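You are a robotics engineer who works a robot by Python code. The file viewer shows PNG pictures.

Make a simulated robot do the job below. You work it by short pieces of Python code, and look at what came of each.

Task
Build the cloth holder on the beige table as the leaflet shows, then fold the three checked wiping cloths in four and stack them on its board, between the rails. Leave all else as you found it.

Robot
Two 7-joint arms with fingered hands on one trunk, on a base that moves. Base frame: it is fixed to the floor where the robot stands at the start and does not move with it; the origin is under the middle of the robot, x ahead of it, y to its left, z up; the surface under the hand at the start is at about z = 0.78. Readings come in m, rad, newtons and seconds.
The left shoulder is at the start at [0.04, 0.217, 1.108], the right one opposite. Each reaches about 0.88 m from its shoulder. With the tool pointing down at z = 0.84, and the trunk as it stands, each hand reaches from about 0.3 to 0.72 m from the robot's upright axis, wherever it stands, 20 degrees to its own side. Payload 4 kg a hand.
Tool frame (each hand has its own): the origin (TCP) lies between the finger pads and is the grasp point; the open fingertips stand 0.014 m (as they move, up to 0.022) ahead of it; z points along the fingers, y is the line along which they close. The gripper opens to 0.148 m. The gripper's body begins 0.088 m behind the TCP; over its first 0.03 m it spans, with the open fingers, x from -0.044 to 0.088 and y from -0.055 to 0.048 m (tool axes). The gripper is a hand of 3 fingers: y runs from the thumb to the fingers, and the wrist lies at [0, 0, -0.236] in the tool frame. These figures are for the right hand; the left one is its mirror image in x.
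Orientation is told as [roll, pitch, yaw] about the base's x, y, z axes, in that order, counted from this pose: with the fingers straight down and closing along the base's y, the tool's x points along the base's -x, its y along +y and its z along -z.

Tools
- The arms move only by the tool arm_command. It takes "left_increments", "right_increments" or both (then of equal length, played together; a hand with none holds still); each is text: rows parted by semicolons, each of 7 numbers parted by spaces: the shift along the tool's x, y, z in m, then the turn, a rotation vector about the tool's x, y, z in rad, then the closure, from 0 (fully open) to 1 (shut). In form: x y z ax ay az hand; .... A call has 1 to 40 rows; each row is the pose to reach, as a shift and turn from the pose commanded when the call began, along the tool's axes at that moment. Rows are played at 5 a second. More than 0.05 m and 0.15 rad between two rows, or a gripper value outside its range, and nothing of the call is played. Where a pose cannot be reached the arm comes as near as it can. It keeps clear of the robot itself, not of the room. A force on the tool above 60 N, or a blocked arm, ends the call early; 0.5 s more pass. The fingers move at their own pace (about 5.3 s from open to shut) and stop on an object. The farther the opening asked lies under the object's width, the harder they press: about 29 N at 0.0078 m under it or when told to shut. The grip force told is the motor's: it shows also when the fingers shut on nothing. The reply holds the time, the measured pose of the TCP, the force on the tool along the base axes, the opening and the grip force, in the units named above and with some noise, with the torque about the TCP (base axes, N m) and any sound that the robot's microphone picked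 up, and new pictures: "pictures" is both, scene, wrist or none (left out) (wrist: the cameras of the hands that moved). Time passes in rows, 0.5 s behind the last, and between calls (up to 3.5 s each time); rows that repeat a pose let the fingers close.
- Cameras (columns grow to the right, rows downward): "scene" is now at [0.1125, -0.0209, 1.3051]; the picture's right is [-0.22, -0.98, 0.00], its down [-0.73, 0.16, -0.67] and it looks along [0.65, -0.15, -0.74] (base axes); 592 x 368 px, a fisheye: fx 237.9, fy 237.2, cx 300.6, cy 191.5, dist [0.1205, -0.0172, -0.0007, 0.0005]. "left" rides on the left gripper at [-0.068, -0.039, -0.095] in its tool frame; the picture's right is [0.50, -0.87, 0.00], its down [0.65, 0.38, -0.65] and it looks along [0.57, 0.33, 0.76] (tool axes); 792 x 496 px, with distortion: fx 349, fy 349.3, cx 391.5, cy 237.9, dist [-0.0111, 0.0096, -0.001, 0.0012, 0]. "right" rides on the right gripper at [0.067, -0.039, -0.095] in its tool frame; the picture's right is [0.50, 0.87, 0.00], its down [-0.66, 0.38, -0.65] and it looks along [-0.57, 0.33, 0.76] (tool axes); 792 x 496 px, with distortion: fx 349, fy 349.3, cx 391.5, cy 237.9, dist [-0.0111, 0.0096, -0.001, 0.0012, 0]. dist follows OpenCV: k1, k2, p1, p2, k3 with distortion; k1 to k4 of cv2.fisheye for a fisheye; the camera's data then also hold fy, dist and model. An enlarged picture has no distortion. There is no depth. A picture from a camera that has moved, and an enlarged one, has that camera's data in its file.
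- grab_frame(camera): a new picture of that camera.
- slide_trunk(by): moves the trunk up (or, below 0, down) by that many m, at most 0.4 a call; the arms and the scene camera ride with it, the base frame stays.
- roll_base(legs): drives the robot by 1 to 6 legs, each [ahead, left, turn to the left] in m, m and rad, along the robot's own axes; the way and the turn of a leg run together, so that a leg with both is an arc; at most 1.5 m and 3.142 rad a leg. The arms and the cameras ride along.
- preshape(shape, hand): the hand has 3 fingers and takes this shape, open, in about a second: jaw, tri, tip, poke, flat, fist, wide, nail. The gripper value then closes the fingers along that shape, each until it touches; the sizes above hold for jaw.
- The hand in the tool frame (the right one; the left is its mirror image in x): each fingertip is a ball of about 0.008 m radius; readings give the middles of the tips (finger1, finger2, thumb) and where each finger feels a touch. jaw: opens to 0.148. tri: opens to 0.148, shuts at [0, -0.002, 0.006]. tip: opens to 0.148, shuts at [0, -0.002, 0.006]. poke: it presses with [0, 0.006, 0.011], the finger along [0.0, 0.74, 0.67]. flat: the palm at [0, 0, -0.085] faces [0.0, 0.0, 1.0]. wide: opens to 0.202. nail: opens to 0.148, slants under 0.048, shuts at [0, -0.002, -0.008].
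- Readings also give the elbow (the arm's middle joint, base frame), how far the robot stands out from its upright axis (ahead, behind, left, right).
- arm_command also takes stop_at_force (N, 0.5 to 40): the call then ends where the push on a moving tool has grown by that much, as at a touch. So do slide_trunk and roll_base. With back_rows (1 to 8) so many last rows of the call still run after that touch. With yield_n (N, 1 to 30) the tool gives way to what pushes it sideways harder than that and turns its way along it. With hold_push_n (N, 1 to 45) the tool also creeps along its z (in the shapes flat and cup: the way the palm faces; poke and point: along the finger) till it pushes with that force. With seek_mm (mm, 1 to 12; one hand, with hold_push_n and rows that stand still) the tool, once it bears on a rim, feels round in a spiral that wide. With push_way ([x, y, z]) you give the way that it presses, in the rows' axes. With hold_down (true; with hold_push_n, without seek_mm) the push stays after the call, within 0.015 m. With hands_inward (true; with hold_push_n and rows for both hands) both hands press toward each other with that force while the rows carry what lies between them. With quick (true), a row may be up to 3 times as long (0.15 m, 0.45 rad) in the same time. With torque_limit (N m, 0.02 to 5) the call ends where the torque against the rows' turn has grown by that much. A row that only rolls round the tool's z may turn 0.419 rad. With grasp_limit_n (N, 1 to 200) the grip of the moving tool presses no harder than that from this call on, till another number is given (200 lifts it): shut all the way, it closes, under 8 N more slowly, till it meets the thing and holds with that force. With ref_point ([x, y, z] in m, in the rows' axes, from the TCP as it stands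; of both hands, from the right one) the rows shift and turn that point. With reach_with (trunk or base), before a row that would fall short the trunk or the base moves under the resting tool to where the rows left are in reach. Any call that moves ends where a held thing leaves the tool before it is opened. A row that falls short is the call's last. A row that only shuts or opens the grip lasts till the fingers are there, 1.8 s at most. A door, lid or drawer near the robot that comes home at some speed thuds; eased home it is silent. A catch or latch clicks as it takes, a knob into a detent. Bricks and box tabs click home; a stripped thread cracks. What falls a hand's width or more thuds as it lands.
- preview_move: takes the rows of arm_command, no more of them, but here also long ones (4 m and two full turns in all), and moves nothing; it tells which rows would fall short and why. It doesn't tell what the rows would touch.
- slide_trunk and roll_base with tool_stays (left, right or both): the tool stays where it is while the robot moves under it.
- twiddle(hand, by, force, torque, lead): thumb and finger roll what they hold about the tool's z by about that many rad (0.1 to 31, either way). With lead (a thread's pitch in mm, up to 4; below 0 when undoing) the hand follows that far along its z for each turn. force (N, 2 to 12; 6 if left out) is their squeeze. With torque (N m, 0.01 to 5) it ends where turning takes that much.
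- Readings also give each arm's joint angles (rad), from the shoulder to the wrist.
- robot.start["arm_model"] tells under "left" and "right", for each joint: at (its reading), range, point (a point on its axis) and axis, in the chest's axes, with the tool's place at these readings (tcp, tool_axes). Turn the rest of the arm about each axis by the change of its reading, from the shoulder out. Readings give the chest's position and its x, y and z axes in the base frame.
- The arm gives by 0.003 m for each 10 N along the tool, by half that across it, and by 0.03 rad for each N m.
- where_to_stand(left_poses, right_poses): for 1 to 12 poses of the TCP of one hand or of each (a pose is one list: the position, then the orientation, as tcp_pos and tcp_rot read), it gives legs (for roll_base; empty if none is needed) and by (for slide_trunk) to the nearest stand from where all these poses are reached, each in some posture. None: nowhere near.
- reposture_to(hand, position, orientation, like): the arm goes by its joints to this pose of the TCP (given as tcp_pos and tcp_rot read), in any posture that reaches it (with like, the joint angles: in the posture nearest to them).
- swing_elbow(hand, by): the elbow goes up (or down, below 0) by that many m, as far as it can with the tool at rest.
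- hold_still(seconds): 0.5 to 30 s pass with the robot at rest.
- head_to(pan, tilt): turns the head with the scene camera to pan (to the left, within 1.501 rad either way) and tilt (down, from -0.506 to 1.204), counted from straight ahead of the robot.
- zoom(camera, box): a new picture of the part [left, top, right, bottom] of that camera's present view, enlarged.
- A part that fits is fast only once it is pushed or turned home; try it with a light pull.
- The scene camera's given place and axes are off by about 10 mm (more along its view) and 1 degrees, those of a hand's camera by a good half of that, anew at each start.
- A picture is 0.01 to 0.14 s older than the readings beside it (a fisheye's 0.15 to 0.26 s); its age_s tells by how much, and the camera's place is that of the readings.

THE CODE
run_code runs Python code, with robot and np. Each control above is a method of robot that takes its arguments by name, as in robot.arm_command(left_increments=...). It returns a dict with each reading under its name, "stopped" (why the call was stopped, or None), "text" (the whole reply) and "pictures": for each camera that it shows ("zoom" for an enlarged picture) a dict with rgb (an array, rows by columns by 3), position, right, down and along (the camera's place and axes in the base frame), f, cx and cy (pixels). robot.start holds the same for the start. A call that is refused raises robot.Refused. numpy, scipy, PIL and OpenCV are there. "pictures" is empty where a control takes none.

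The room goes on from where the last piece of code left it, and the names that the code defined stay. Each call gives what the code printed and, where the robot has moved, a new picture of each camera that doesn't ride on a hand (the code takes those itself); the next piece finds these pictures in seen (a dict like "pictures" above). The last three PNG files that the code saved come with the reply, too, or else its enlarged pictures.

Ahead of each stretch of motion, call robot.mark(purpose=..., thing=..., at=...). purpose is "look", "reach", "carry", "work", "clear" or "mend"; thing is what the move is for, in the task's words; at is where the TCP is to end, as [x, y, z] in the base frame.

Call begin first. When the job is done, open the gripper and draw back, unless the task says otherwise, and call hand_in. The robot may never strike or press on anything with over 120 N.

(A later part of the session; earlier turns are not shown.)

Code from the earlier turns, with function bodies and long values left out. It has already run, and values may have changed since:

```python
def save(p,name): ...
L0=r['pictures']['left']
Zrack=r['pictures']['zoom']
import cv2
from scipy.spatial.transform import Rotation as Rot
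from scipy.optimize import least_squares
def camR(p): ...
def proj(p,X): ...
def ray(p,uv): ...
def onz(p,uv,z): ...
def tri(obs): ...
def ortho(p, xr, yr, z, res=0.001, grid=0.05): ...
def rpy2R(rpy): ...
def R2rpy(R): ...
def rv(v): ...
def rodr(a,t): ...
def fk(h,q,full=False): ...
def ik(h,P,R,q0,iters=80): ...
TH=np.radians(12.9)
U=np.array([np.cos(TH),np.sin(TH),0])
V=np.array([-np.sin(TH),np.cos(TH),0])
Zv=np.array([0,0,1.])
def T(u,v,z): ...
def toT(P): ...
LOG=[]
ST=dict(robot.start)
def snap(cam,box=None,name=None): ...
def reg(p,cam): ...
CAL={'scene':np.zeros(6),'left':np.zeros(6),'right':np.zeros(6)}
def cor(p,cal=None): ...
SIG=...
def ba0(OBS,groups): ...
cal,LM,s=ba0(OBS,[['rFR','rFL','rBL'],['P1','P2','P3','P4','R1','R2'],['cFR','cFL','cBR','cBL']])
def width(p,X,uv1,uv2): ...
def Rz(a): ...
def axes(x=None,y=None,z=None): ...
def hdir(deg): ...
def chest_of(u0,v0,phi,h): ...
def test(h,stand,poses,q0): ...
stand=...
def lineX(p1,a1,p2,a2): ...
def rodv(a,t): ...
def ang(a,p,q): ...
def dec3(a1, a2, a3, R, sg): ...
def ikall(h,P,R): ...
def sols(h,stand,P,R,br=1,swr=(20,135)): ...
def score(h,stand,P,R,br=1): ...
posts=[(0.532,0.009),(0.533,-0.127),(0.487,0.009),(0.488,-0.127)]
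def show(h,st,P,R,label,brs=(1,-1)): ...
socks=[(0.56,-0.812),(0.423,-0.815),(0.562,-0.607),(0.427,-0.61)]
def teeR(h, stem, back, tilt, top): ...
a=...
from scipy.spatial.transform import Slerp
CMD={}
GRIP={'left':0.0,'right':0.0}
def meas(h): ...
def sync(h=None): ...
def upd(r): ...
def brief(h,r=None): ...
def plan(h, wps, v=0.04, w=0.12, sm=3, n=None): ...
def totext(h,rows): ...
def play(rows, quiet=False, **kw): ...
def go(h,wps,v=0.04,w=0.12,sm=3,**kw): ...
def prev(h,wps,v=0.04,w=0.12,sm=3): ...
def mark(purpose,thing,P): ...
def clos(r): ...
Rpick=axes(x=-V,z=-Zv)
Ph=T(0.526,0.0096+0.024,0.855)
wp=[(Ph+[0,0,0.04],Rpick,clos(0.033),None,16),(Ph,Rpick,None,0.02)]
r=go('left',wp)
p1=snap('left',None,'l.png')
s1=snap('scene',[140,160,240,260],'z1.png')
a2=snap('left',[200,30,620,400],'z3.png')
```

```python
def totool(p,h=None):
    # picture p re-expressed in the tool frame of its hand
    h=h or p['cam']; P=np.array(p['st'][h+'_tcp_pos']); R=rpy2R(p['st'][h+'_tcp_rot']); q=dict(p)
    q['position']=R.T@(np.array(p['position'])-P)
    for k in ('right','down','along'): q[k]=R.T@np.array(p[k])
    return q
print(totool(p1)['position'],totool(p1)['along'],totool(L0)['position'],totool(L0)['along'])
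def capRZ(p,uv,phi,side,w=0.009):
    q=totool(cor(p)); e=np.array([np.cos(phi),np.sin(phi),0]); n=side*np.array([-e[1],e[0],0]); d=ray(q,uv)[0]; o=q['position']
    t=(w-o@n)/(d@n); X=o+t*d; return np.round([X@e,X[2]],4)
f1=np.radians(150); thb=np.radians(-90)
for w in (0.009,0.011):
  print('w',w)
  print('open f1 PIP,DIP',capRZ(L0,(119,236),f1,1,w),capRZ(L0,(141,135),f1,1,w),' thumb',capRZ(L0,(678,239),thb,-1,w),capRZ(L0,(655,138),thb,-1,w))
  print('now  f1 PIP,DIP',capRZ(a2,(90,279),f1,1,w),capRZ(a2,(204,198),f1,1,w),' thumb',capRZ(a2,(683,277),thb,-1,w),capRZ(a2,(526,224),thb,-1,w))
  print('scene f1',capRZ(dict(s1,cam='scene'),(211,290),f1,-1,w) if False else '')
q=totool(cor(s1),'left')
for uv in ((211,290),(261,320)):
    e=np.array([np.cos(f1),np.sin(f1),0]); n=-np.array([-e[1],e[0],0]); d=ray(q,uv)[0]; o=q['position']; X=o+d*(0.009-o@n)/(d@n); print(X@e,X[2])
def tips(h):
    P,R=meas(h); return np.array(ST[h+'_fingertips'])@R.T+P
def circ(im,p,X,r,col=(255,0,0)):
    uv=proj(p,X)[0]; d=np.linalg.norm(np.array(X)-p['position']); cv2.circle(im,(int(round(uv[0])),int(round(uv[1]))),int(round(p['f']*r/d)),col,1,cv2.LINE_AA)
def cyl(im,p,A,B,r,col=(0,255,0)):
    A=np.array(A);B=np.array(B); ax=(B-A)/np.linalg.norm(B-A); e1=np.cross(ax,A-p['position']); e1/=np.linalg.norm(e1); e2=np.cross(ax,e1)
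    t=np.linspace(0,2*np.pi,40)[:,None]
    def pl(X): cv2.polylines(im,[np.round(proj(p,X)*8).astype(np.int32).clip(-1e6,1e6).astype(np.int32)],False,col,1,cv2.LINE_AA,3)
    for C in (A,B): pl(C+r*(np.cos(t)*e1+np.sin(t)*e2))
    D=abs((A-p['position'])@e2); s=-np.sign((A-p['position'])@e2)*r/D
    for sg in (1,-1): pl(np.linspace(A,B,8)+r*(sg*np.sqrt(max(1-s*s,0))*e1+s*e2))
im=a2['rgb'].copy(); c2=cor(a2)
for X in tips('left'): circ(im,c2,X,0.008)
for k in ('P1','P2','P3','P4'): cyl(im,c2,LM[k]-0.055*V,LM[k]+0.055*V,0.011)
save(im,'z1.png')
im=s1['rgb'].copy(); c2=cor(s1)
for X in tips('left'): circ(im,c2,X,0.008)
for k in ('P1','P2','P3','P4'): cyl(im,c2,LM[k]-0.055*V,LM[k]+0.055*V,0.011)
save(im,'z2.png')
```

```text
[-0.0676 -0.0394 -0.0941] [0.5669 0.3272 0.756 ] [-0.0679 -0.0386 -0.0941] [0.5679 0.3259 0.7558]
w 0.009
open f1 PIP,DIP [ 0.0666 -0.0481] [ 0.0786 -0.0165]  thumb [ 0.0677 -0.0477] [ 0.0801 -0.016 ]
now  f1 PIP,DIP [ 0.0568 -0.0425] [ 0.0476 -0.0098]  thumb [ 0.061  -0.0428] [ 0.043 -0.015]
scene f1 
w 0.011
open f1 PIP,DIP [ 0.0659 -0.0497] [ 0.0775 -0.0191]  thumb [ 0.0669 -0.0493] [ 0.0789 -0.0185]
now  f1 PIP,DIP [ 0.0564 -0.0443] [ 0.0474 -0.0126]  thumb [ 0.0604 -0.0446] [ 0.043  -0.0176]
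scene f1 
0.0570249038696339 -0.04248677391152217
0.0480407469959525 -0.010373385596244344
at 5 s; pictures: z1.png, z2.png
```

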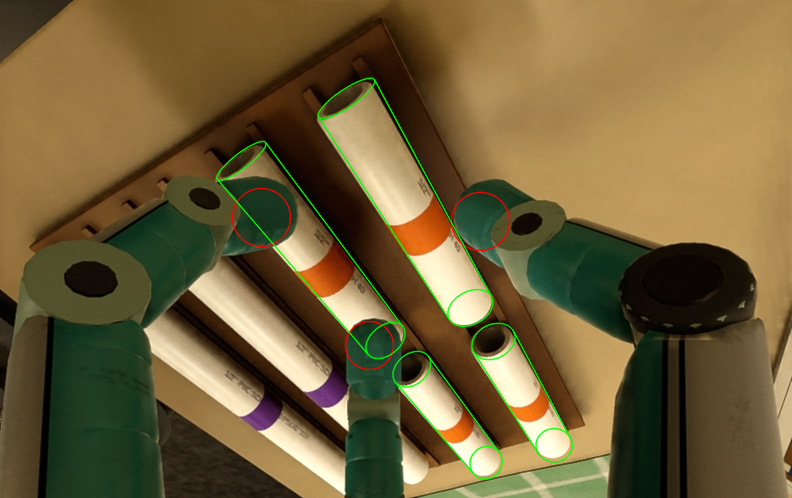

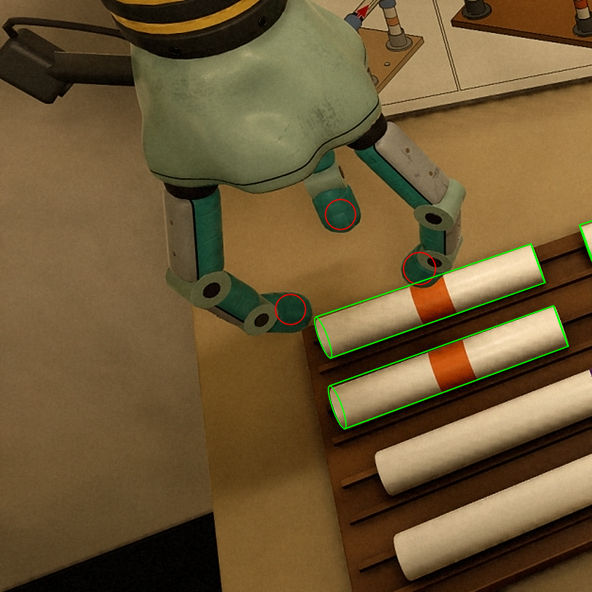

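```python
Pg=T(0.5275,0.0336,0.802)
r=go('left',[(Pg,Rpick,None,0.012)],sm=1,stop_at_force=6)
if not r['stopped']:
    Pg2=T(0.526,0.0336,0.802)
    r=play({'left':[(Pg,Rpick,clos(0.028)),(Pg2,Rpick,clos(0.026)),(Pg2,Rpick,1.0),(Pg2,Rpick,1.0)]})
print(r['text'][:700])
a3=snap('left',[200,30,620,400],'z1.png')
s3=snap('scene',[150,175,240,265],'z2.png')
```

```text
left t=8.1 uvz [0.5264 0.0351 0.8033] F [-0.4  0.6  1.3] w 0.0488 gf 0.2 q [ 1.37  0.58 -1.47  1.72 -2.37  1.94  0.72] stopped: None
left t=9.3 uvz [0.5253 0.0346 0.8032] F [0.5 0.8 1.6] w 0.0307 gf 29.3 q [ 1.37  0.58 -1.47  1.72 -2.37  1.94  0.73] stopped: None
clock: 9.3
left_tcp_pos: [0.5043, 0.151, 0.8032]
left_tcp_rot: [0.004, -0.004, 1.793]
left_wrist_force: [0.3, 0.9, 1.6]
left_mean force: [-0.03, 0.5, 0.85]
left_wrist_torque: [-0.09, -0.05, 0.03]
left_gripper_width: 0.0307
left_gripper_force: 29.3
left_shape: jaw
left_fingertips: [[-0.006, 0.0094, 0.0004], [0.0059, 0.0087, 0.0004], [-0.0002, -0.0214, 0.0041]]
left_touch: [-, [0.0039, 0.0062, 0.0026], [-0.0005, -0.0159, 0.0035]]
left_joint angles: [1.37, 0.576, -1.468, 1.723, -2.368, 1.937, 0.728]
left_elbow: [0.357, 0.391, 1.042]
right_tcp_pos: [0.3592, -0.2752, 0.9871]
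right_tcp_rot: [0.002, 0.002, 0.0]
right_wrist_force: [-0.4, 0.1, 0.0]
right_mean force: [-0.28, -0.09, -0.02]
right_wrist_
at 9 s; pictures: scene, z1.png, z2.png
```

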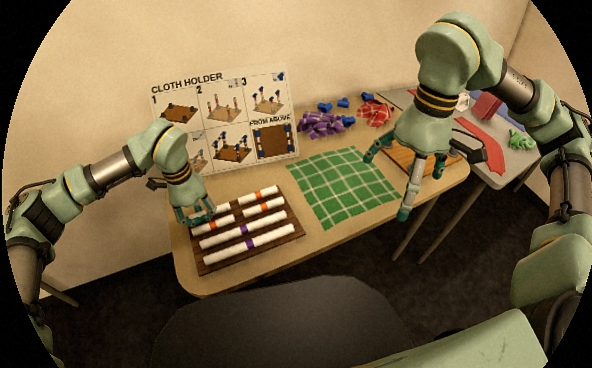

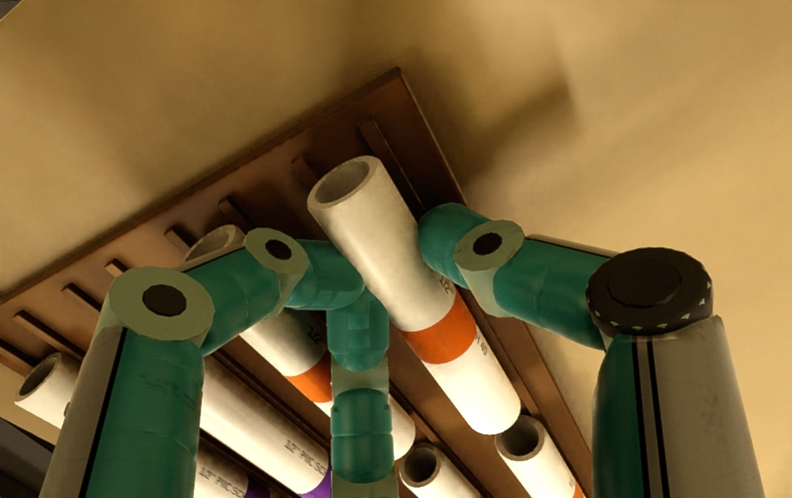

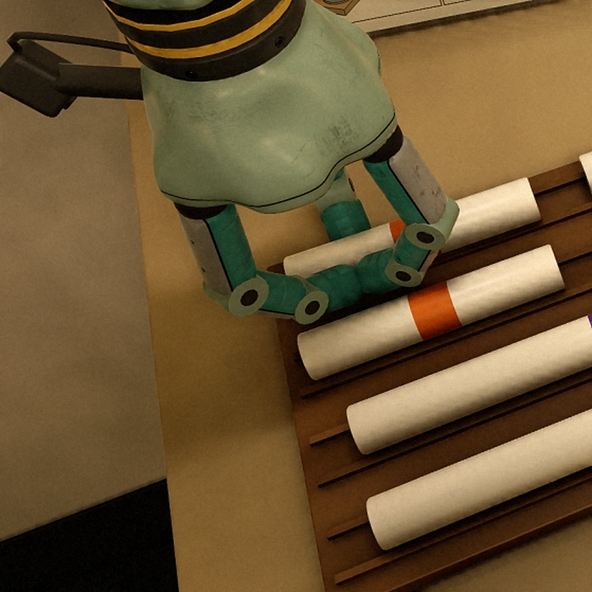

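```python
from scipy.ndimage import map_coordinates, gaussian_filter
def tealmask(rgb):
    hsv=cv2.cvtColor(cv2.GaussianBlur(rgb,(0,0),1.2),cv2.COLOR_RGB2HSV); m=(hsv[...,0]>55)&(hsv[...,0]<100)&(hsv[...,1]>90)
    return cv2.dilate(m.astype(np.uint8),np.ones((7,7),np.uint8))>0
def sil(p,A,B,r,n=30,t0=0.03,t1=0.97):
    ax=(B-A)/np.linalg.norm(B-A); o=np.array(p['position']); e1=np.cross(ax,A-o); e1/=np.linalg.norm(e1); e2=np.cross(ax,e1)
    D=(A-o)@e2; s=-r/D; t=np.linspace(t0,t1,n)[:,None]
    return [A+t*(B-A)+r*(sg*np.sqrt(max(1-s*s,0))*e1+s*e2) for sg in (1,-1)]
def ring(p,C,ax,r,part='all',n=30):
    # part: all, front (half facing the camera), back
    o=np.array(p['position']); e1=np.cross(ax,C-o); e1/=np.linalg.norm(e1); e2=np.cross(ax,e1); e2*=np.sign((o-C)@e2)
    t={'all':np.linspace(-np.pi,np.pi,n),'front':np.linspace(-1.25,1.25,n),'back':np.pi+np.linspace(-1.4,1.4,n)}[part][:,None]
    return C+r*(np.cos(t)*e2+np.sin(t)*e1)
def edgefit(pics,curves,x0,scale,prior=None,wins=(14,8,4,3),draw=None,thr=2.0,mask=True):
    # curves(p,x) -> list of 3D polylines; pics are corrected pictures
    x=np.array(x0,float); scale=np.array(scale,float)
    ims=[np.sqrt(gaussian_filter(p['rgb'].astype(float),(1.0,1.0,0)))*16 for p in pics]; ms=[tealmask(p['rgb']) if mask else np.zeros(p['rgb'].shape[:2],bool) for p in pics]
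    for win in wins:
        M=[]
        for p,im,m in zip(pics,ims,ms):
            cs=[proj(p,c) for c in curves(p,x)]; uv=np.vstack(cs); tg=np.vstack([np.gradient(c,axis=0) for c in cs]); tg/=np.linalg.norm(tg,axis=1)[:,None]+1e-9; nr=tg[:,::-1]*[1,-1]
            s=np.arange(-win-1,win+1.01,0.5); pts=uv[:,None]+s[None,:,None]*nr[:,None]
            pr=sum(np.stack([map_coordinates(im[...,c],[pts[...,1]+k*tg[:,1:2],pts[...,0]+k*tg[:,0:1]],order=1,mode='nearest') for c in range(3)],-1) for k in (-1.5,0,1.5))/3
            g=np.linalg.norm(pr[:,2:]-pr[:,:-2],axis=2); s=s[1:-1]; gw=g*np.exp(-0.5*(s/(1.2*win))**2); i=np.clip(gw.argmax(1),1,len(s)-2); k=np.arange(len(i))
            den=g[k,i-1]-2*g[k,i]+g[k,i+1]; off=np.clip(0.5*(g[k,i-1]-g[k,i+1])/np.where(abs(den)<1e-6,-1,den),-1,1)*0.5
            e=uv+(s[i]+off)[:,None]*nr; H,W=m.shape; ok=(e[:,0]>2)&(e[:,0]<W-3)&(e[:,1]>2)&(e[:,1]<H-3)&(g[k,i]>thr)&(abs(s[i])<win)
            ok&=~m[np.clip(e[:,1].astype(int),0,H-1),np.clip(e[:,0].astype(int),0,W-1)]
            M.append((e,nr,ok))
        def f(z):
            xx=x+z*scale; r=[(((proj(p,np.vstack(curves(p,xx)))-e)*nr).sum(1))[ok]/(0.15*win+0.3) for p,(e,nr,ok) in zip(pics,M)]
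            return np.concatenate(r+[np.atleast_1d(prior(xx)) if prior else []]+[z*0.05])
        s=least_squares(f,np.zeros(len(x)),loss='cauchy'); x=x+s.x*scale
    sd=np.sqrt(np.diag(np.linalg.pinv(s.jac.T@s.jac)))*scale
    if draw:
        out=[]
        for p,(e,nr,ok) in zip(pics,M):
            im=p['rgb'].copy()
            for c in curves(p,x): cv2.polylines(im,[np.round(proj(p,c)*8).clip(-1e6,1e6).astype(np.int32)],False,(0,255,0),1,cv2.LINE_AA,3)
            for q in e[ok]: cv2.circle(im,(int(round(q[0])),int(round(q[1]))),1,(255,0,255),-1)
            out.append(im)
        save(hcat(out),draw)
    return x,sd,float(np.median(abs(s.fun))),sum(int(m[2].sum()) for m in M)
def hcat(ims):
    H=max(i.shape[0] for i in ims); return np.hstack([np.pad(i,((0,H-i.shape[0]),(0,0),(0,0))) for i in ims])
def pipecurves(p,C,ax,L,r,band=0.015):
    o=np.array(p['position']); cs=sil(p,C-ax*L/2,C+ax*L/2,r)
    for s in (1,-1):
        E=C+s*ax*L/2; cs.append(ring(p,E,ax,r,'all' if (o-E)@(s*ax)>0 else 'front',20)); cs.append(ring(p,C+s*ax*band/2,ax,r,'front',10))
    return cs
def unit(v): v=np.array(v,float); return v/np.linalg.norm(v)
# pipe size from the hover pictures
f=lambda p,x: pipecurves(p,x[:3],unit(V+x[3]*U+x[4]*Zv),x[5],x[6],x[7])
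x,sd,m,n=edgefit([cor(a2),cor(a),cor(s1)],f,np.r_[LM['P1'],0,0,0.11,0.011,0.015],[1e-3]*3+[0.01]*2+[1e-3]*3,wins=(6,4,3),draw='z1.png'); print(toT(x[:3]),x[3:],sd,m,n)
PL,PR,PB=x[5:8]
f=lambda p,x: pipecurves(p,x[:3],unit(V+x[3]*U+x[4]*Zv),PL,PR,PB)
X,e=tri([(cor(a3),(438,331)),(cor(s3),(410,228))]); print(toT(X),e)
x,sd,m,n=edgefit([cor(a3),cor(s3)],f,np.r_[X,0,0],[1e-3]*3+[0.01]*2,wins=(20,14,8,4,3),draw='z2.png'); print(toT(x[:3]),x[3:],sd,m,n)
P,R=meas('left'); print('in tool',R.T@(x[:3]-P),R.T@unit(V+x[3]*U+x[4]*Zv))
```

```text
Traceback (most recent call last):
  File "code25", line 54, in <module>
    x,sd,m,n=edgefit([cor(a2),cor(a),cor(s1)],f,np.r_[LM['P1'],0,0,0.11,0.011,0.015],[1e-3]*3+[0.01]*2+[1e-3]*3,wins=(6,4,3),draw='z1.png'); print(toT(x[:3]),x[3:],sd,m,n)
                              ~~~^^^
  File "code10", line 8, in cor
    e=(cal or CAL)[p['cam']]; R=camR(p); q=dict(p); R2=rv(e[:3])@R
                   ~^^^^^^^
TypeError: 'int' object is not subscriptable
at 9 s; pictures: none, as the robot has not moved
```

```python
f=lambda p,x: pipecurves(p,x[:3],unit(V+x[3]*U+x[4]*Zv),x[5],x[6],x[7])
x,sd,m,n=edgefit([cor(a2),cor(LOG[0]),cor(s1)],f,np.r_[LM['P1'],0,0,0.11,0.011,0.015],[1e-3]*3+[0.01]*2+[1e-3]*3,wins=(6,4,3),draw='z1.png'); print(toT(x[:3]),x[3:],sd,m,n)
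PL,PR,PB=x[5:8]
f=lambda p,x: pipecurves(p,x[:3],unit(V+x[3]*U+x[4]*Zv),PL,PR,PB)
X,e=tri([(cor(a3),(438,331)),(cor(s3),(410,228))]); print(toT(X),e)
x,sd,m,n=edgefit([cor(a3),cor(s3)],f,np.r_[X,0,0],[1e-3]*3+[0.01]*2,wins=(20,14,8,4,3),draw='z2.png'); print(toT(x[:3]),x[3:],sd,m,n)
P,R=meas('left'); print('in tool',R.T@(x[:3]-P),R.T@unit(V+x[3]*U+x[4]*Zv))
```

```text
[0.5318 0.0091 0.7972] [-0.0117  0.0025  0.1105  0.0107  0.0166] [0.     0.     0.0001 0.0013 0.002  0.0001 0.     0.0002] 0.618455788780182 352
[0.5336 0.0087 0.8044] [0.0002009835440963331, 0.0002009835440964241]
[0.5324 0.008  0.7984] [0.0111 0.0126] [0.0001 0.0001 0.0001 0.0015 0.002 ] 0.7024819043727063 176
in tool [ 0.0266 -0.0072  0.0047] [-0.9999 -0.0082 -0.0086]
at 9 s; pictures: z2.png
```

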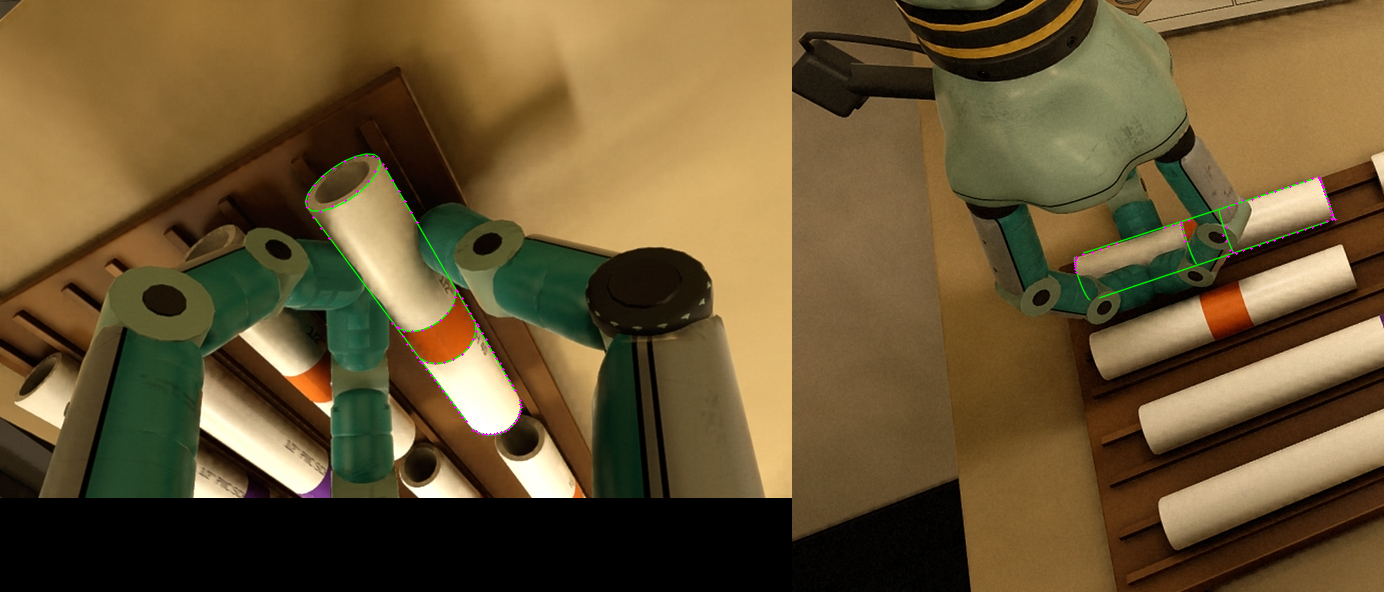

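```python
PL,PR,PB=0.110,0.01067,0.016
def drive(u0,v0,phi,**kw):
    x,y,h=ST['robot x, y, heading']; tgt=T(u0,v0,0)[:2]; th=TH+np.radians(phi)-h
    d=Rz(-h)[:2,:2]@(tgt-[x,y])
    if abs(th)>1e-3:
        Vm=np.array([[np.sin(th),-(1-np.cos(th))],[1-np.cos(th),np.sin(th)]])/th; d=np.linalg.solve(Vm,d)
    print('leg',d,th); r=upd(robot.roll_base(legs=[[float(d[0]),float(d[1]),float(th)]],**kw)); sync(); stand(); return r
def stand():
    x,y,h=ST['robot x, y, heading']; s=toT([x,y,0]); st=(s[0],s[1],np.degrees(h-TH),ST['chest position'][2]); print('stand',np.round(st,3),ST.get('stopped')); return st
for st in [(0.015,-0.49,-22,1.107),(0.015,-0.52,-22,1.107),(0.05,-0.49,-22,1.107)]:
    print(st,[round(score('left',st,T(u,v+0.025,0.803),Rpick),2) for u,v in posts],[[round(score('left',st,T(u,v,0.875),axes(x=-Zv,z=hdir(d)),-1),2) for d in (-100,-85,-70,-55)] for u,v in socks])
mark('carry','orange post',T(0.56,-0.812,0.875))
r=go('left',[(T(0.526,0.0336,0.84),Rpick,1.0,0.02),(T(0.47,0.02,0.96),Rpick,1.0)])
print(ST['left_fingertips'],ST.get('left_touch'))
a4=snap('left',[200,30,620,400],'z1.png')
```

```text
(0.015, -0.49, -22, 1.107) [np.float64(0.88), np.float64(0.72), np.float64(0.76), np.float64(0.55)] [[np.float64(0.52), np.float64(0.42), np.float64(0.5), np.float64(0.61)], [np.float64(0.42), np.float64(0.47), np.float64(0.56), -1], [np.float64(0.54), np.float64(0.43), np.float64(0.47), np.float64(0.45)], [np.float64(0.4), np.float64(0.36), np.float64(0.21), -1]]
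(0.015, -0.52, -22, 1.107) [np.float64(0.88), np.float64(0.78), np.float64(0.76), np.float64(0.61)] [[np.float64(0.51), np.float64(0.42), np.float64(0.5), np.float64(0.6)], [np.float64(0.41), np.float64(0.46), np.float64(0.52), -1], [np.float64(0.5), np.float64(0.44), np.float64(0.45), np.float64(0.43)], [np.float64(0.4), np.float64(0.34), np.float64(0.19), -1]]
(0.05, -0.49, -22, 1.107) [np.float64(0.79), np.float64(0.58), np.float64(0.67), np.float64(0.43)] [[np.float64(0.48), np.float64(0.43), np.float64(0.52), np.float64(0.61)], [np.float64(0.39), np.float64(0.53), -1, -1], [np.float64(0.53), np.float64(0.41), np.float64(0.45), np.float64(0.35)], [np.float64(0.37), np.float64(0.26), -1, -1]]
left t=11.6 uvz [0.4689 0.0207 0.9613] F [ 0.   0.6 -0.5] w 0.03 gf 28.5 q [ 1.67  0.56 -1.39  1.9  -2.2   2.21  0.8 ] stopped: None
[[-0.0044, 0.01, 0.0005], [0.0057, 0.0101, -0.0003], [0.0005, -0.0203, 0.0036]] [None, [0.0037, 0.006, 0.0037], [0.0001, -0.0165, 0.0043]]
at 12 s; pictures: scene, z1.png
```

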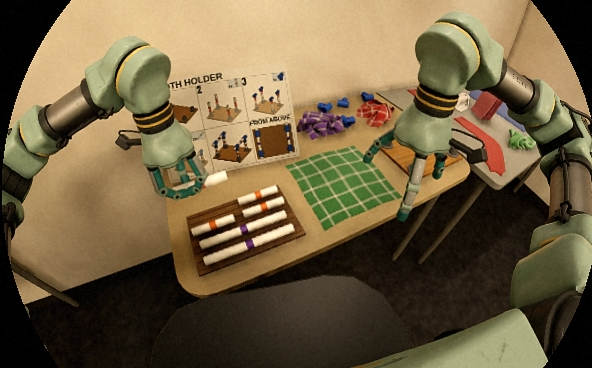

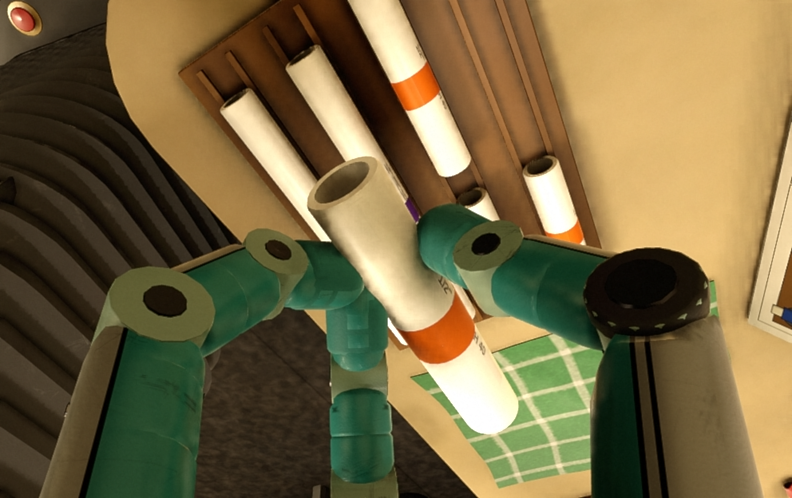

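```python
r=drive(0.012,-0.5,-22)
print(r['text'][-600:])
brief('left');brief('right')
sc=snap('scene')
print(proj(cor(sc),[T(u,v,0.8) for u,v in socks]))
uv=proj(cor(sc),T(0.49,-0.71,0.8))[0]
sb=snap('scene',[uv[0]-60,uv[1]-60,uv[0]+60,uv[1]+60],'z1.png')
rr=snap('right',None,'r.png')
```

```text
leg [ 0.162  -0.4758] -0.16182496193148396
stand [  0.015  -0.495 -22.354   1.103] None
_wrist_torque: [-0.03, -0.11, 0.0]
right_gripper_width: 0.1478
right_gripper_force: 0.1
right_shape: jaw
right_fingertips: [[0.071, 0.041, 0.0059], [-0.0714, 0.0403, 0.0059], [0.0004, -0.0824, 0.0064]]
right_joint angles: [1.691, 1.04, -1.253, 2.244, -2.133, 2.356, 1.95]
right_elbow: [0.284, -1.028, 1.138]
trunk travel left (down, up): [-0.273, 0.232]
robot x, y, heading: [0.1255, -0.4788, -0.165]
stands out: [0.52, 0.28, 0.45, 0.59]
chest position: [0.1298, -0.4798, 1.1026]
chest axes: [[0.9865, -0.164, -0.0044], [0.164, 0.9865, 0.0015], [0.0041, -0.0022, 1.0]]
head pan, tilt: [-0.223, 0.834]
left t=15.0 uvz [ 0.4817 -0.5505  0.9611] F [-0.6  0.9  0. ] w 0.03 gf 29.0 q [ 1.67  0.56 -1.38  1.9  -2.2   2.2   0.81] stopped: None
right t=15.0 uvz [ 0.2433 -0.8855  0.9867] F [-0.7  0.3 -0.3] w 0.1478 gf 0.1 q [ 1.69  1.04 -1.25  2.24 -2.13  2.36  1.95] stopped: None
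[[282.8208 171.0818]
 [311.3517 200.0821]
 [218.5247 201.3979]
 [241.0798 237.1256]]
at 15 s; pictures: scene, z1.png, r.png
```

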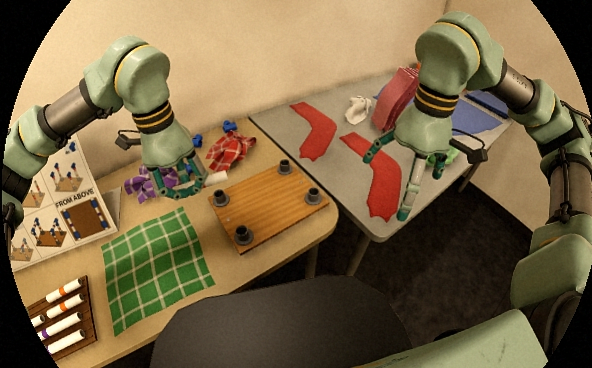

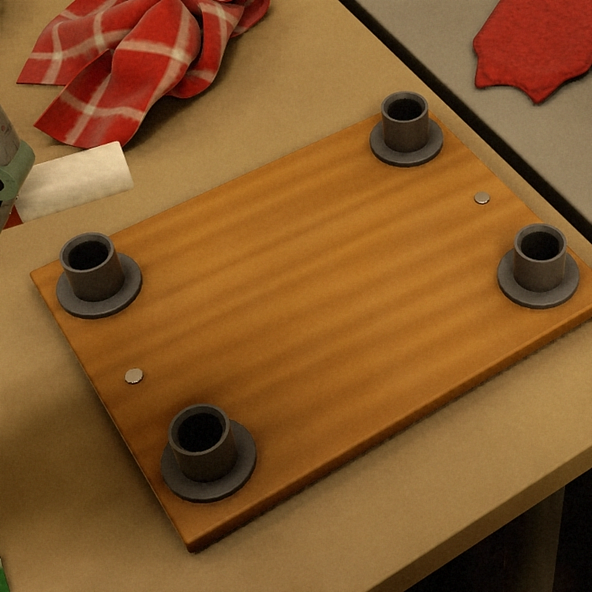

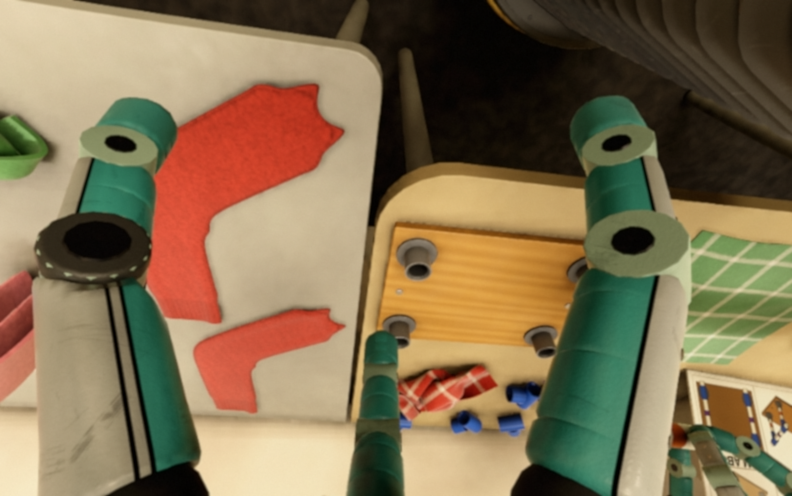

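```python
def look(cam,X,half,name=None):
    p=snap(cam); uv=proj(cor(p),X); LOG.pop(); lo=uv.min(0)-half; hi=uv.max(0)+half; H,W=p['rgb'].shape[:2]
    q=snap(cam,[max(lo[0],0),max(lo[1],0),min(hi[0],W),min(hi[1],H)],name); return q
rb=look('right',[T(u,v,0.81) for u,v in socks],35,'z1.png')
sb=look('scene',[T(u,v,0.81) for u,v in socks],16,'z2.png')
lb=snap('left',None,'l.png')
print(proj(cor(lb),[T(u,v,0.81) for u,v in socks]))
```

```text
[[619.2912 257.5889]
 [495.9593 312.7811]
 [534.0546  88.8643]
 [385.6826 194.7644]]
at 15 s; pictures: z1.png, z2.png, l.png
```

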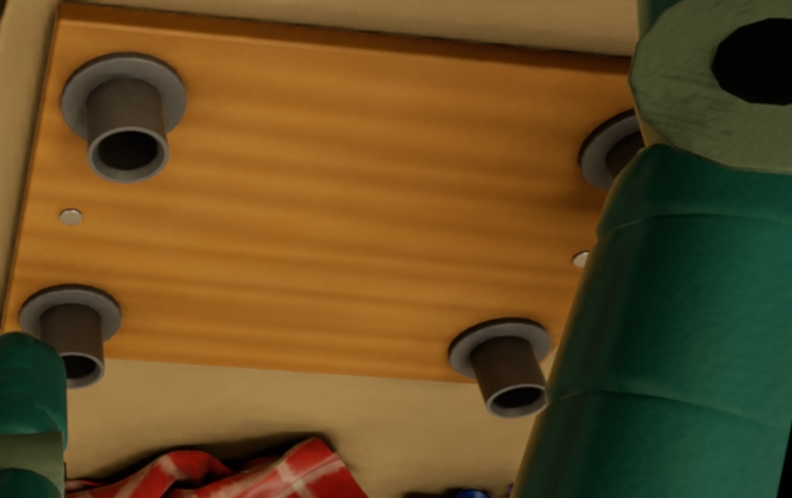

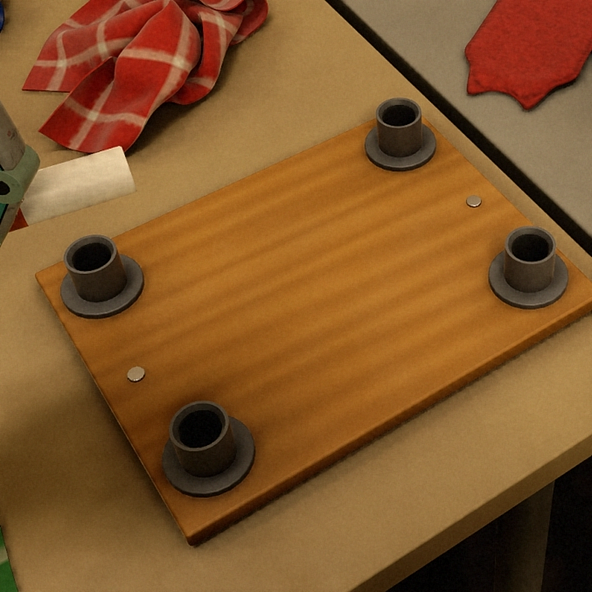

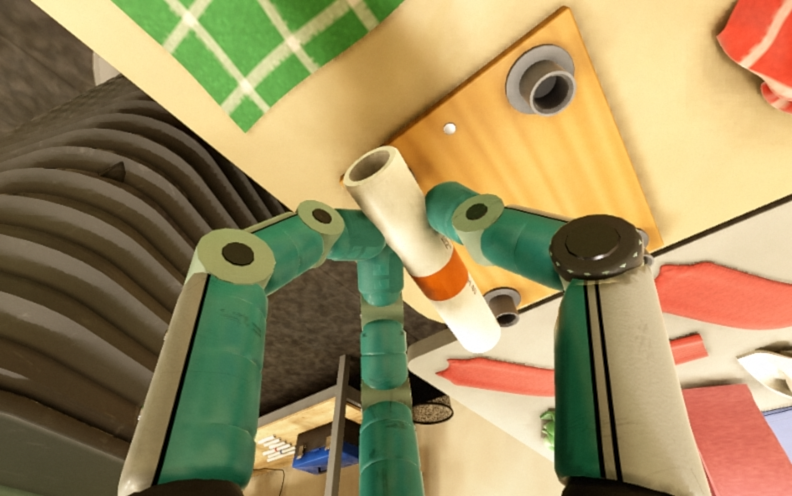

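```python
lb=snap('left',[420,20,680,340],'z1.png')
print(lb['rgb'].shape)
g=proj(cor(lb),onz(cor(LOG[lb['id']-1]),[(552,93),(508,319)],0.82)); print(g)
O={'BR':[(sb,(399,113)),(rb,(74,368))],'FR':[(sb,(530,245)),(rb,(128,154)),(lb,g[1])],'BL':[(sb,(91,255)),(rb,(517,400)),(lb,g[0])],'FL':[(sb,(200,426))]}
for k in ('BR','FR','BL'):
    X,e=tri([(cor(p),uv) for p,uv in O[k]]); print(k,toT(X),np.round(e,4))
def sockpos(x):
    c=T(x[0],x[1],0); a=hdir(np.degrees(x[2])); b=np.cross(Zv,a)
    return [c+su*x[3]/2*a+sv*x[4]/2*b for su,sv in ((1,-1),(-1,-1),(1,1),(-1,1))]
def sockcurves(p,C,zt,zf,ro,rf):
    cs=[ring(p,C+zt*Zv,Zv,ro,'all',24)]+sil(p,C+zf*Zv,C+zt*Zv,ro,6,0.15,0.85)
    cs.append(ring(p,C+(zf-0.003)*Zv,Zv,rf,'front',16)); return cs
def boardcurves(p,x): return [c for C in sockpos(x) for c in sockcurves(p,C,*x[5:9])]
x0=np.r_[0.497,-0.708,0.0,0.137,0.205,0.82,0.795,0.014,0.0235]
for p in (sb,rb,lb):
    im=p['rgb'].copy()
    for c in boardcurves(cor(p),x0): cv2.polylines(im,[np.round(proj(cor(p),c)*8).astype(np.int32)],False,(0,255,0),1,cv2.LINE_AA,3)
    p['ov']=im
save(hcat([sb['ov'],rb['ov'],lb['ov']]),'z2.png')
```

```text
(498, 792, 3)
[[399.0036 113.6333]
 [330.7093 465.073 ]]
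BR [ 0.5688 -0.8258  0.8195] [0.0004 0.0004]
FR [ 0.4314 -0.8264  0.8178] [0.0016 0.0011 0.0017]
BL [ 0.5712 -0.616   0.8166] [0.0005 0.0019 0.0024]
at 15 s; pictures: z1.png
```

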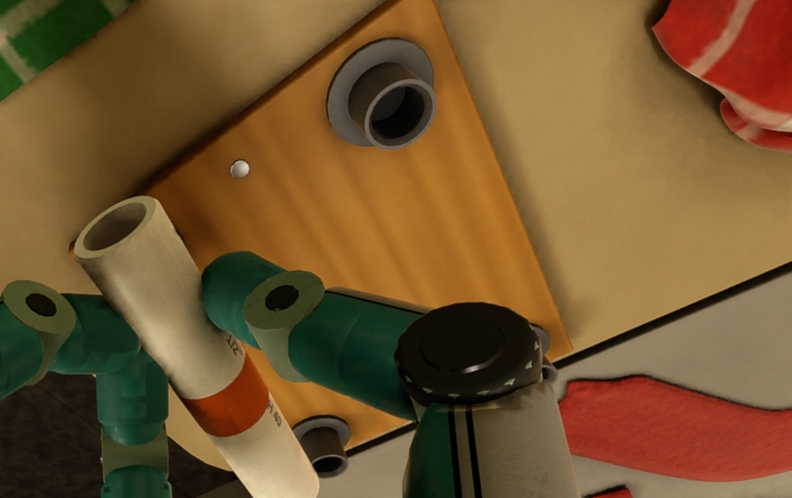

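```python
def corE(p,e):
    R=camR(p); q=dict(p); R2=rv(e[:3])@R; q['position']=np.array(p['position'])+R.T@e[3:]; q['right'],q['down'],q['along']=R2; return q
def edges_for(p,cs,win,thr=2.0,mask=True):
    if '_im' not in LOG[p['id']]:
        LOG[p['id']]['_im']=np.sqrt(gaussian_filter(p['rgb'].astype(np.float32),(1.0,1.0,0)))*16; LOG[p['id']]['_m']=tealmask(p['rgb'])
    im=LOG[p['id']]['_im']; m=LOG[p['id']]['_m']
    cs=[proj(p,c) for c in cs]; uv=np.vstack(cs); tg=np.vstack([np.gradient(c,axis=0) for c in cs]); tg/=np.linalg.norm(tg,axis=1)[:,None]+1e-9; nr=tg[:,::-1]*[1,-1]
    s=np.arange(-win-1,win+1.01,0.5); pts=uv[:,None]+s[None,:,None]*nr[:,None]
    pr=sum(np.stack([map_coordinates(im[...,c],[pts[...,1]+k*tg[:,1:2],pts[...,0]+k*tg[:,0:1]],order=1,mode='nearest') for c in range(3)],-1) for k in (-1.5,0,1.5))/3
    g=np.linalg.norm(pr[:,2:]-pr[:,:-2],axis=2); s=s[1:-1]; gw=g*np.exp(-0.5*(s/(1.2*win))**2); i=np.clip(gw.argmax(1),1,len(s)-2); k=np.arange(len(i))
    den=g[k,i-1]-2*g[k,i]+g[k,i+1]; off=np.clip(0.5*(g[k,i-1]-g[k,i+1])/np.where(abs(den)<1e-6,-1,den),-1,1)*0.5
    e=uv+(s[i]+off)[:,None]*nr; H,W=m.shape; ok=(e[:,0]>2)&(e[:,0]<W-3)&(e[:,1]>2)&(e[:,1]<H-3)&(g[k,i]>thr)&(abs(s[i])<win)
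    if mask: ok&=~m[np.clip(e[:,1].astype(int),0,H-1),np.clip(e[:,0].astype(int),0,W-1)]
    return e,nr,ok
PSIG=np.r_[[0.0015]*3,[0.0005]*3]
def bundle(items,X0,SC,wins=(10,6,4,3),freecal=True,prior=None,draw=None,wt=1.5):
    # items: (picture, [parameter block names], fn(p,*blocks)->curves); blocks X0 {name:array}, SC {name:scale}
    X={k:np.array(v,float) for k,v in X0.items()}; S={k:np.array(SC[k],float)*np.ones(len(X[k])) for k in X}
    keyof=lambda p:(p['cam'],p['st']['clock'])
    for p,_,_ in items:
        X.setdefault(keyof(p),np.zeros(6)); S[keyof(p)]=PSIG
        if freecal: X.setdefault('cal'+p['cam'],CAL[p['cam']].copy()); S['cal'+p['cam']]=SIG[p['cam']]
    off={}; n=0
    for k in X: off[k]=n; n+=len(X[k])
    def camof(p,X): return corE(p,(X['cal'+p['cam']] if freecal else CAL[p['cam']])+X[keyof(p)])
    for win in wins:
        M=[edges_for(camof(p,X),fn(camof(p,X),*[X[b] for b in bl]),win) for p,bl,fn in items]
        for it in range(3):
            H=np.eye(n)*1e-3; gvec=np.zeros(n); allr=[]
            for (p,bl,fn),(e,nr,ok) in zip(items,M):
                def res(X,cs=None):
                    q=camof(p,X); cs=np.vstack(fn(q,*[X[b] for b in bl])) if cs is None else cs
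                    return ((proj(q,cs)-e)*nr).sum(1)[ok],cs
                r0,cs0=res(X); cols=[]; J=[]
                for b in list(bl)+[keyof(p)]+(['cal'+p['cam']] if freecal else []):
                    for i in range(len(X[b])):
                        X2=dict(X); X2[b]=X[b].copy(); X2[b][i]+=0.01*S[b][i]
                        J.append((res(X2,None if b in bl else cs0)[0]-r0)/0.01); cols.append(off[b]+i)
                J=np.array(J).T; sg=0.15*win+0.3; w=1/(1+(r0/sg)**2)/(sg*wt)**2; allr.append(r0)
                H[np.ix_(cols,cols)]+=J.T@(J*w[:,None]); gvec[cols]+=J.T@(w*r0)
            for k in X:
                if isinstance(k,tuple) or k.startswith('cal'):
                    idx=np.arange(off[k],off[k]+6); H[idx,idx]+=1; gvec[idx]+=X[k]/S[k]
                elif prior and k in prior:
                    mu,sg=prior[k]; idx=np.arange(off[k],off[k]+len(X[k])); w=(S[k]/np.array(sg))**2; H[idx,idx]+=w; gvec[idx]+=w*(X[k]-mu)/S[k]
            dx=-np.linalg.solve(H,gvec)
            for k in X: X[k]=X[k]+dx[off[k]:off[k]+len(X[k])]*S[k]
    sd=np.sqrt(np.diag(np.linalg.inv(H))); SD={k:sd[off[k]:off[k]+len(X[k])]*S[k] for k in X}
    ims={}
    for (p,bl,fn),(e,nr,ok) in zip(items,M):
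        im=ims.setdefault(p['id'],p['rgb'].copy()); q=camof(p,X)
        for c in fn(q,*[X[b] for b in bl]): cv2.polylines(im,[np.round(proj(q,c)*8).clip(-1e6,1e6).astype(np.int32)],False,(0,255,0),1,cv2.LINE_AA,3)
        for z in e[ok]: cv2.circle(im,(int(round(z[0])),int(round(z[1]))),1,(255,0,255),-1)
    if draw: sheet(list(ims.values()),draw)
    print('median px',[round(float(np.median(abs(r))),2) if len(r) else None for r in allr])
    return X,SD
def sheet(ims,name):
    rows=[hcat(ims[i:i+2]) for i in range(0,len(ims),2)]; W=max(r.shape[1] for r in rows)
    im=np.vstack([np.pad(r,((0,0),(0,W-r.shape[1]),(0,0))) for r in rows]); k=min(1,1400/im.shape[1],1200/im.shape[0])
    save(cv2.resize(im,None,fx=k,fy=k,interpolation=cv2.INTER_AREA) if k<1 else im,name)
def pdir(x): return unit(V+x[3]*U+x[4]*Zv)
postc=lambda p,x: pipecurves(p,x[:3],pdir(x),PL,PR,PB)
railc=lambda p,x,L: pipecurves(p,x[:3],pdir(x),L[0],PR,PB)
def inhand(h,L=None):
    def fn(p,x):
        P=np.array(p['st'][h+'_tcp_pos']); R=rpy2R(p['st'][h+'_tcp_rot'])
        return pipecurves(p,P+R@x[:3],R@unit([1,x[3],x[4]]),L or PL,PR,PB)
    return fn
A0,B0=LOG[0],LOG[1]
items=[(p,[k],postc) for k,ps_ in dict(P1=[A0,Zrack,a2,s1],P2=[A0,Zrack,s1,a4],P3=[B0,Zrack,a2,a4],P4=[B0,Zrack,a2]).items() for p in ps_]
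items+=[(p,[k,'RL'],railc) for k,ps_ in dict(R1=[A0,Zrack,B0],R2=[A0,Zrack,B0]).items() for p in ps_]
items+=[(p,['board'],boardcurves) for p in (sb,rb,lb)]+[(p,['held'],inhand('left')) for p in (lb,a4,sb)]
X0={k:np.r_[LM[k],0,0] for k in ('P1','P2','P3','P4','R1','R2')}; SC={k:[1e-3]*3+[0.01]*2 for k in X0}
X0.update(RL=[0.22],board=[0.501,-0.721,0,0.138,0.21,0.818,0.794,0.014,0.0235],held=[0.0266,-0.0072,0.0047,0,0]); SC.update(RL=1e-3,board=[1e-3,1e-3,0.01]+[1e-3]*6,held=[1e-3]*3+[0.01]*2)
X,SD=bundle(items,X0,SC,wins=(12,8,5,3,3),draw='z1.png')
for k in X:
    if not isinstance(k,tuple): print(k,np.r_[toT(X[k][:3]),X[k][3:]] if k[0] in 'PR' and k!='RL' else X[k],SD[k])
```

```text
median px [0.58, 0.12, 0.53, 0.14, 0.46, 0.31, 0.33, 0.38, 0.18, 0.15, 0.52, 0.57, 0.48, 0.21, 0.66, 0.46, 0.34, 0.6, 0.47, 0.37, 0.86, 0.64, 0.78, 0.65, 0.54, 0.44, 0.54]
P1 [ 0.5308  0.0097  0.8015 -0.0068  0.0028] [0.0005 0.0005 0.0027 0.004  0.0027]
P2 [ 0.4862  0.0094  0.8014 -0.0055  0.0014] [0.0005 0.0005 0.0027 0.0041 0.003 ]
P3 [ 0.5316 -0.1256  0.8015 -0.0061  0.0002] [0.0007 0.0006 0.0027 0.0042 0.0024]
P4 [ 0.4869 -0.126   0.8015 -0.003  -0.0038] [0.0007 0.0005 0.0027 0.0043 0.0025]
R1 [ 0.4417 -0.0587  0.8016 -0.0082  0.0023] [0.0005 0.0005 0.0027 0.0039 0.0019]
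R2 [ 0.3968 -0.0591  0.8016 -0.0091  0.0038] [0.0006 0.0005 0.0027 0.0039 0.0019]
RL [0.2191] [0.0002]
board [ 0.4973 -0.7186  0.0035  0.1397  0.2091  0.8244  0.7968  0.0128  0.0222] [0.0008 0.0006 0.0038 0.0002 0.0003 0.0027 0.0027 0.0001 0.0002]
held [ 0.0262 -0.0049  0.0028  0.0169 -0.0036] [0.0006 0.0005 0.0027 0.004  0.0032]
calleft [ 0.0049 -0.0107  0.0049 -0.0032 -0.002  -0.0086] [0.0017 0.0029 0.003  0.0007 0.0018 0.002 ]
calscene [ 0.0108 -0.002  -0.0031  0.0019  0.005   0.0118] [0.0016 0.0029 0.003  0.0015 0.002  0.0022]
calright [ 0.0057 -0.008  -0.0025  0.0046 -0.0029 -0.0062] [0.0018 0.0028 0.003  0.0015 0.0019 0.0022]
at 15 s; pictures: z1.png
```

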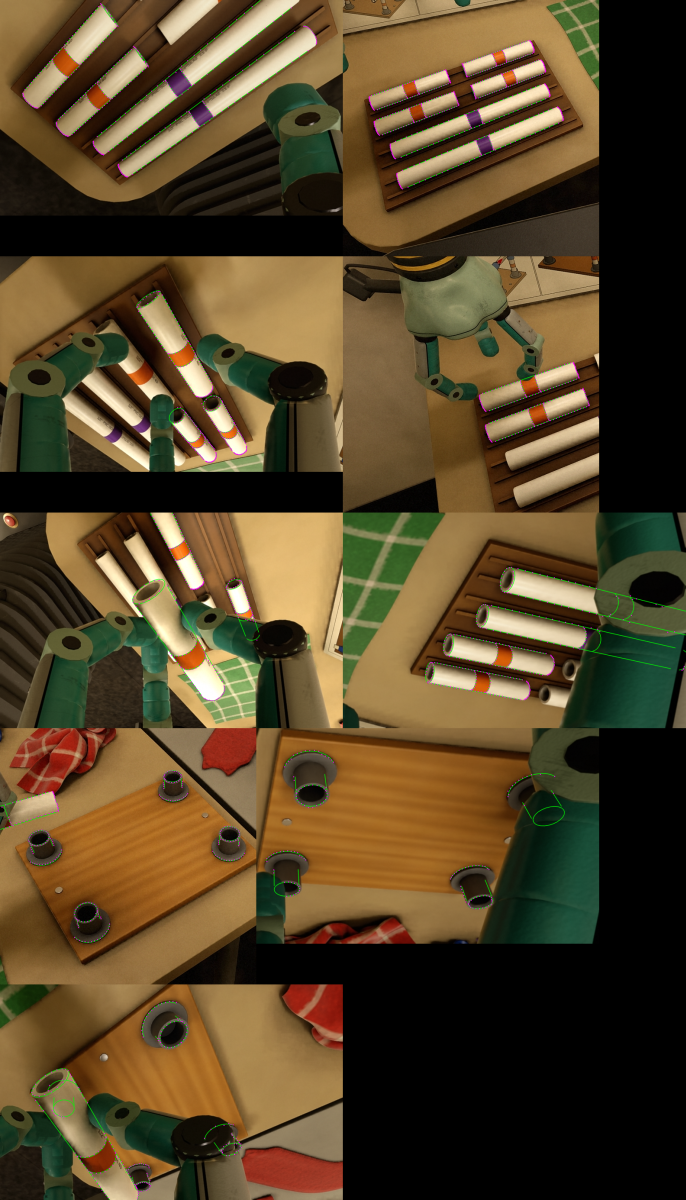

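```python
CAL0={k:v.copy() for k,v in CAL.items()}
XB=X
def chest():
    return np.array(ST['chest position']),np.array(ST['chest axes']).T
def sols_now(h,P,R,br,sw=(20,135)):
    c,Rc=chest(); Q,EL,s,M=ikall(h,Rc.T@(P-c),Rc.T@R); ok=(np.sign(Q[:,5])==br)&(s>sw[0])&(s<sw[1]); return Q[ok],EL[ok]@Rc.T+c,s[ok],M[ok]
def nearest(h,P,R,br,sw=(20,135),q0=None):
    Q,E,s,M=sols_now(h,P,R,br,sw); q0=np.array(ST[h+'_joint angles']) if q0 is None else q0
    i=np.argmin(((Q-q0)**2).sum(1)-4*np.minimum(M,0.5)); return Q[i],s[i],M[i]
def jpath(h,q1,q0=None,extra=((0,0,0),),n=9):
    c,Rc=chest(); q0=np.array(ST[h+'_joint angles']) if q0 is None else q0
    for t in np.linspace(0,1,n):
        P,R,pts,_=fk(h,q0+(q1-q0)*t,True); print('%.2f'%t,*[np.round(toT(c+Rc@(P+R@np.array(e))),3) for e in extra],'wr',np.round(toT(c+Rc@pts[5]),2),'el',np.round(toT(c+Rc@pts[3]),2))
c,Rc=chest(); P,R=fk('left',ST['left_joint angles']); print('fk check',c+Rc@P-meas('left')[0])
HELD=np.array([0.0264,-0.006,0.004]); HAX=np.array([1.,0.01,0.003])
def postpose(S,zb,d,C=None,ax=None):
    # TCP pose that puts the held post's lower end at S (xy), height zb, upright
    C=HELD if C is None else C; ax=unit(HAX if ax is None else ax)
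    Rl=axes(x=ax,z=[0,0,1.]); R=axes(x=-Zv,z=hdir(d))@Rl.T; return np.r_[S[:2],zb]-R@(C+ax*PL/2),R
P,R=postpose(T(0.568,-0.824,0),0.865,-65)
for br in (1,-1):
    q,s,m=nearest('left',P,R,br,(95,115)); print(br,q,s,m); jpath('left',q,extra=((0,0,0),(0.082,0,0),(-0.068,-0.039,-0.095)),n=7)
```

```text
fk check [-0.0036  0.0016  0.003 ]
1 [ 1.5694  0.3087 -2.1009  1.6949  2.2412  0.9573  0.5132] 114.00000000000001 0.46471519875850165
0.00 [ 0.478 -0.548  0.964] [ 0.465 -0.629  0.964] [ 0.528 -0.487  1.059] wr [ 0.48 -0.55  1.2 ] el [ 0.5  -0.27  1.14]
0.17 [ 0.336 -0.544  0.974] [ 0.31  -0.621  0.985] [ 0.445 -0.503  1.015] wr [ 0.48 -0.57  1.16] el [ 0.5  -0.29  1.13]
0.33 [ 0.253 -0.565  1.065] [ 0.241 -0.643  1.088] [ 0.362 -0.52   1.03 ] wr [ 0.48 -0.59  1.11] el [ 0.5  -0.31  1.12]
0.50 [ 0.269 -0.633  1.167] [ 0.288 -0.712  1.179] [ 0.325 -0.562  1.084] wr [ 0.48 -0.6   1.07] el [ 0.5  -0.32  1.11]
0.67 [ 0.37  -0.731  1.194] [ 0.41  -0.798  1.169] [ 0.353 -0.632  1.124] wr [ 0.48 -0.6   1.03] el [ 0.5  -0.34  1.11]
0.83 [ 0.494 -0.807  1.109] [ 0.527 -0.844  1.044] [ 0.424 -0.706  1.102] wr [ 0.48 -0.61  0.99] el [ 0.5  -0.35  1.1 ]
1.00 [ 0.572 -0.818  0.946] [ 0.571 -0.818  0.864] [ 0.497 -0.748  1.015] wr [ 0.47 -0.6   0.95] el [ 0.5  -0.36  1.09]
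-1 [ 1.5694  0.3087 -2.1009  1.6949 -0.3928 -0.9571 -2.1204] 114.00000000000001 0.46471519875850165
0.00 [ 0.478 -0.548  0.964] [ 0.465 -0.629  0.964] [ 0.528 -0.487  1.059] wr [ 0.48 -0.55  1.2 ] el [ 0.5  -0.27  1.14]
0.17 [ 0.452 -0.624  0.931] [ 0.388 -0.671  0.951] [ 0.541 -0.592  1.01 ] wr [ 0.48 -0.57  1.16] el [ 0.5  -0.29  1.13]
0.33 [ 0.415 -0.7    0.92 ] [ 0.337 -0.697  0.946] [ 0.512 -0.69   0.996] wr [ 0.48 -0.59  1.12] el [ 0.5  -0.31  1.12]
0.50 [ 0.4   -0.768  0.931] [ 0.325 -0.735  0.934] [ 0.486 -0.749  1.017] wr [ 0.48 -0.6   1.07] el [ 0.5  -0.32  1.11]
0.67 [ 0.426 -0.819  0.948] [ 0.359 -0.79   0.913] [ 0.484 -0.765  1.043] wr [ 0.48 -0.6   1.03] el [ 0.5  -0.34  1.11]
0.83 [ 0.492 -0.839  0.954] [ 0.446 -0.833  0.886] [ 0.49  -0.756  1.045] wr [ 0.48 -0.61  0.99] el [ 0.5  -0.35  1.1 ]
1.00 [ 0.572 -0.818  0.946] [ 0.571 -0.818  0.864] [ 0.497 -0.748  1.015] wr [ 0.47 -0.6   0.95] el [ 0.5  -0.36  1.09]
at 15 s; pictures: none, as the robot has not moved
```

```python
def repost(h,P,R,like):
    r=upd(robot.reposture_to(hand=h,position=[float(x) for x in P],orientation=[float(x) for x in R2rpy(R)],like=[float(x) for x in like]))
    CMD[h]=(np.array(P),R); Pm,Rm=meas(h); e=np.linalg.norm(Pm-P); ea=Rot.from_matrix(Rm.T@R).magnitude(); print('off',round(e,4),round(ea,4))
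    if e>0.004 or ea>0.03: sync(h)
    brief(h); return r
P,R=postpose(T(0.568,-0.824,0),0.86,-65)
q,s,m=nearest('left',P,R,-1,(100,112))
r=repost('left',P,R,q); print(r['text'][:900])
l5=snap('left',None,'l.png')
```

```text
Traceback (most recent call last):
  File "code33", line 9, in <module>
    r=repost('left',P,R,q); print(r['text'][:900])
  File "code33", line 3, in repost
    r=upd(robot.reposture_to(hand=h,position=[float(x) for x in P],orientation=[float(x) for x in R2rpy(R)],like=[float(x) for x in like]))
          ~~~~~~~~~~~~~~~~~~^^^^^^^^^^^^^^^^^^^^^^^^^^^^^^^^^^^^^^^^^^^^^^^^^^^^^^^^^^^^^^^^^^^^^^^^^^^^^^^^^^^^^^^^^^^^^^^^^^^^^^^^^^^^^^
Refused: it found no way there; nothing moved
at 15 s; pictures: scene
```

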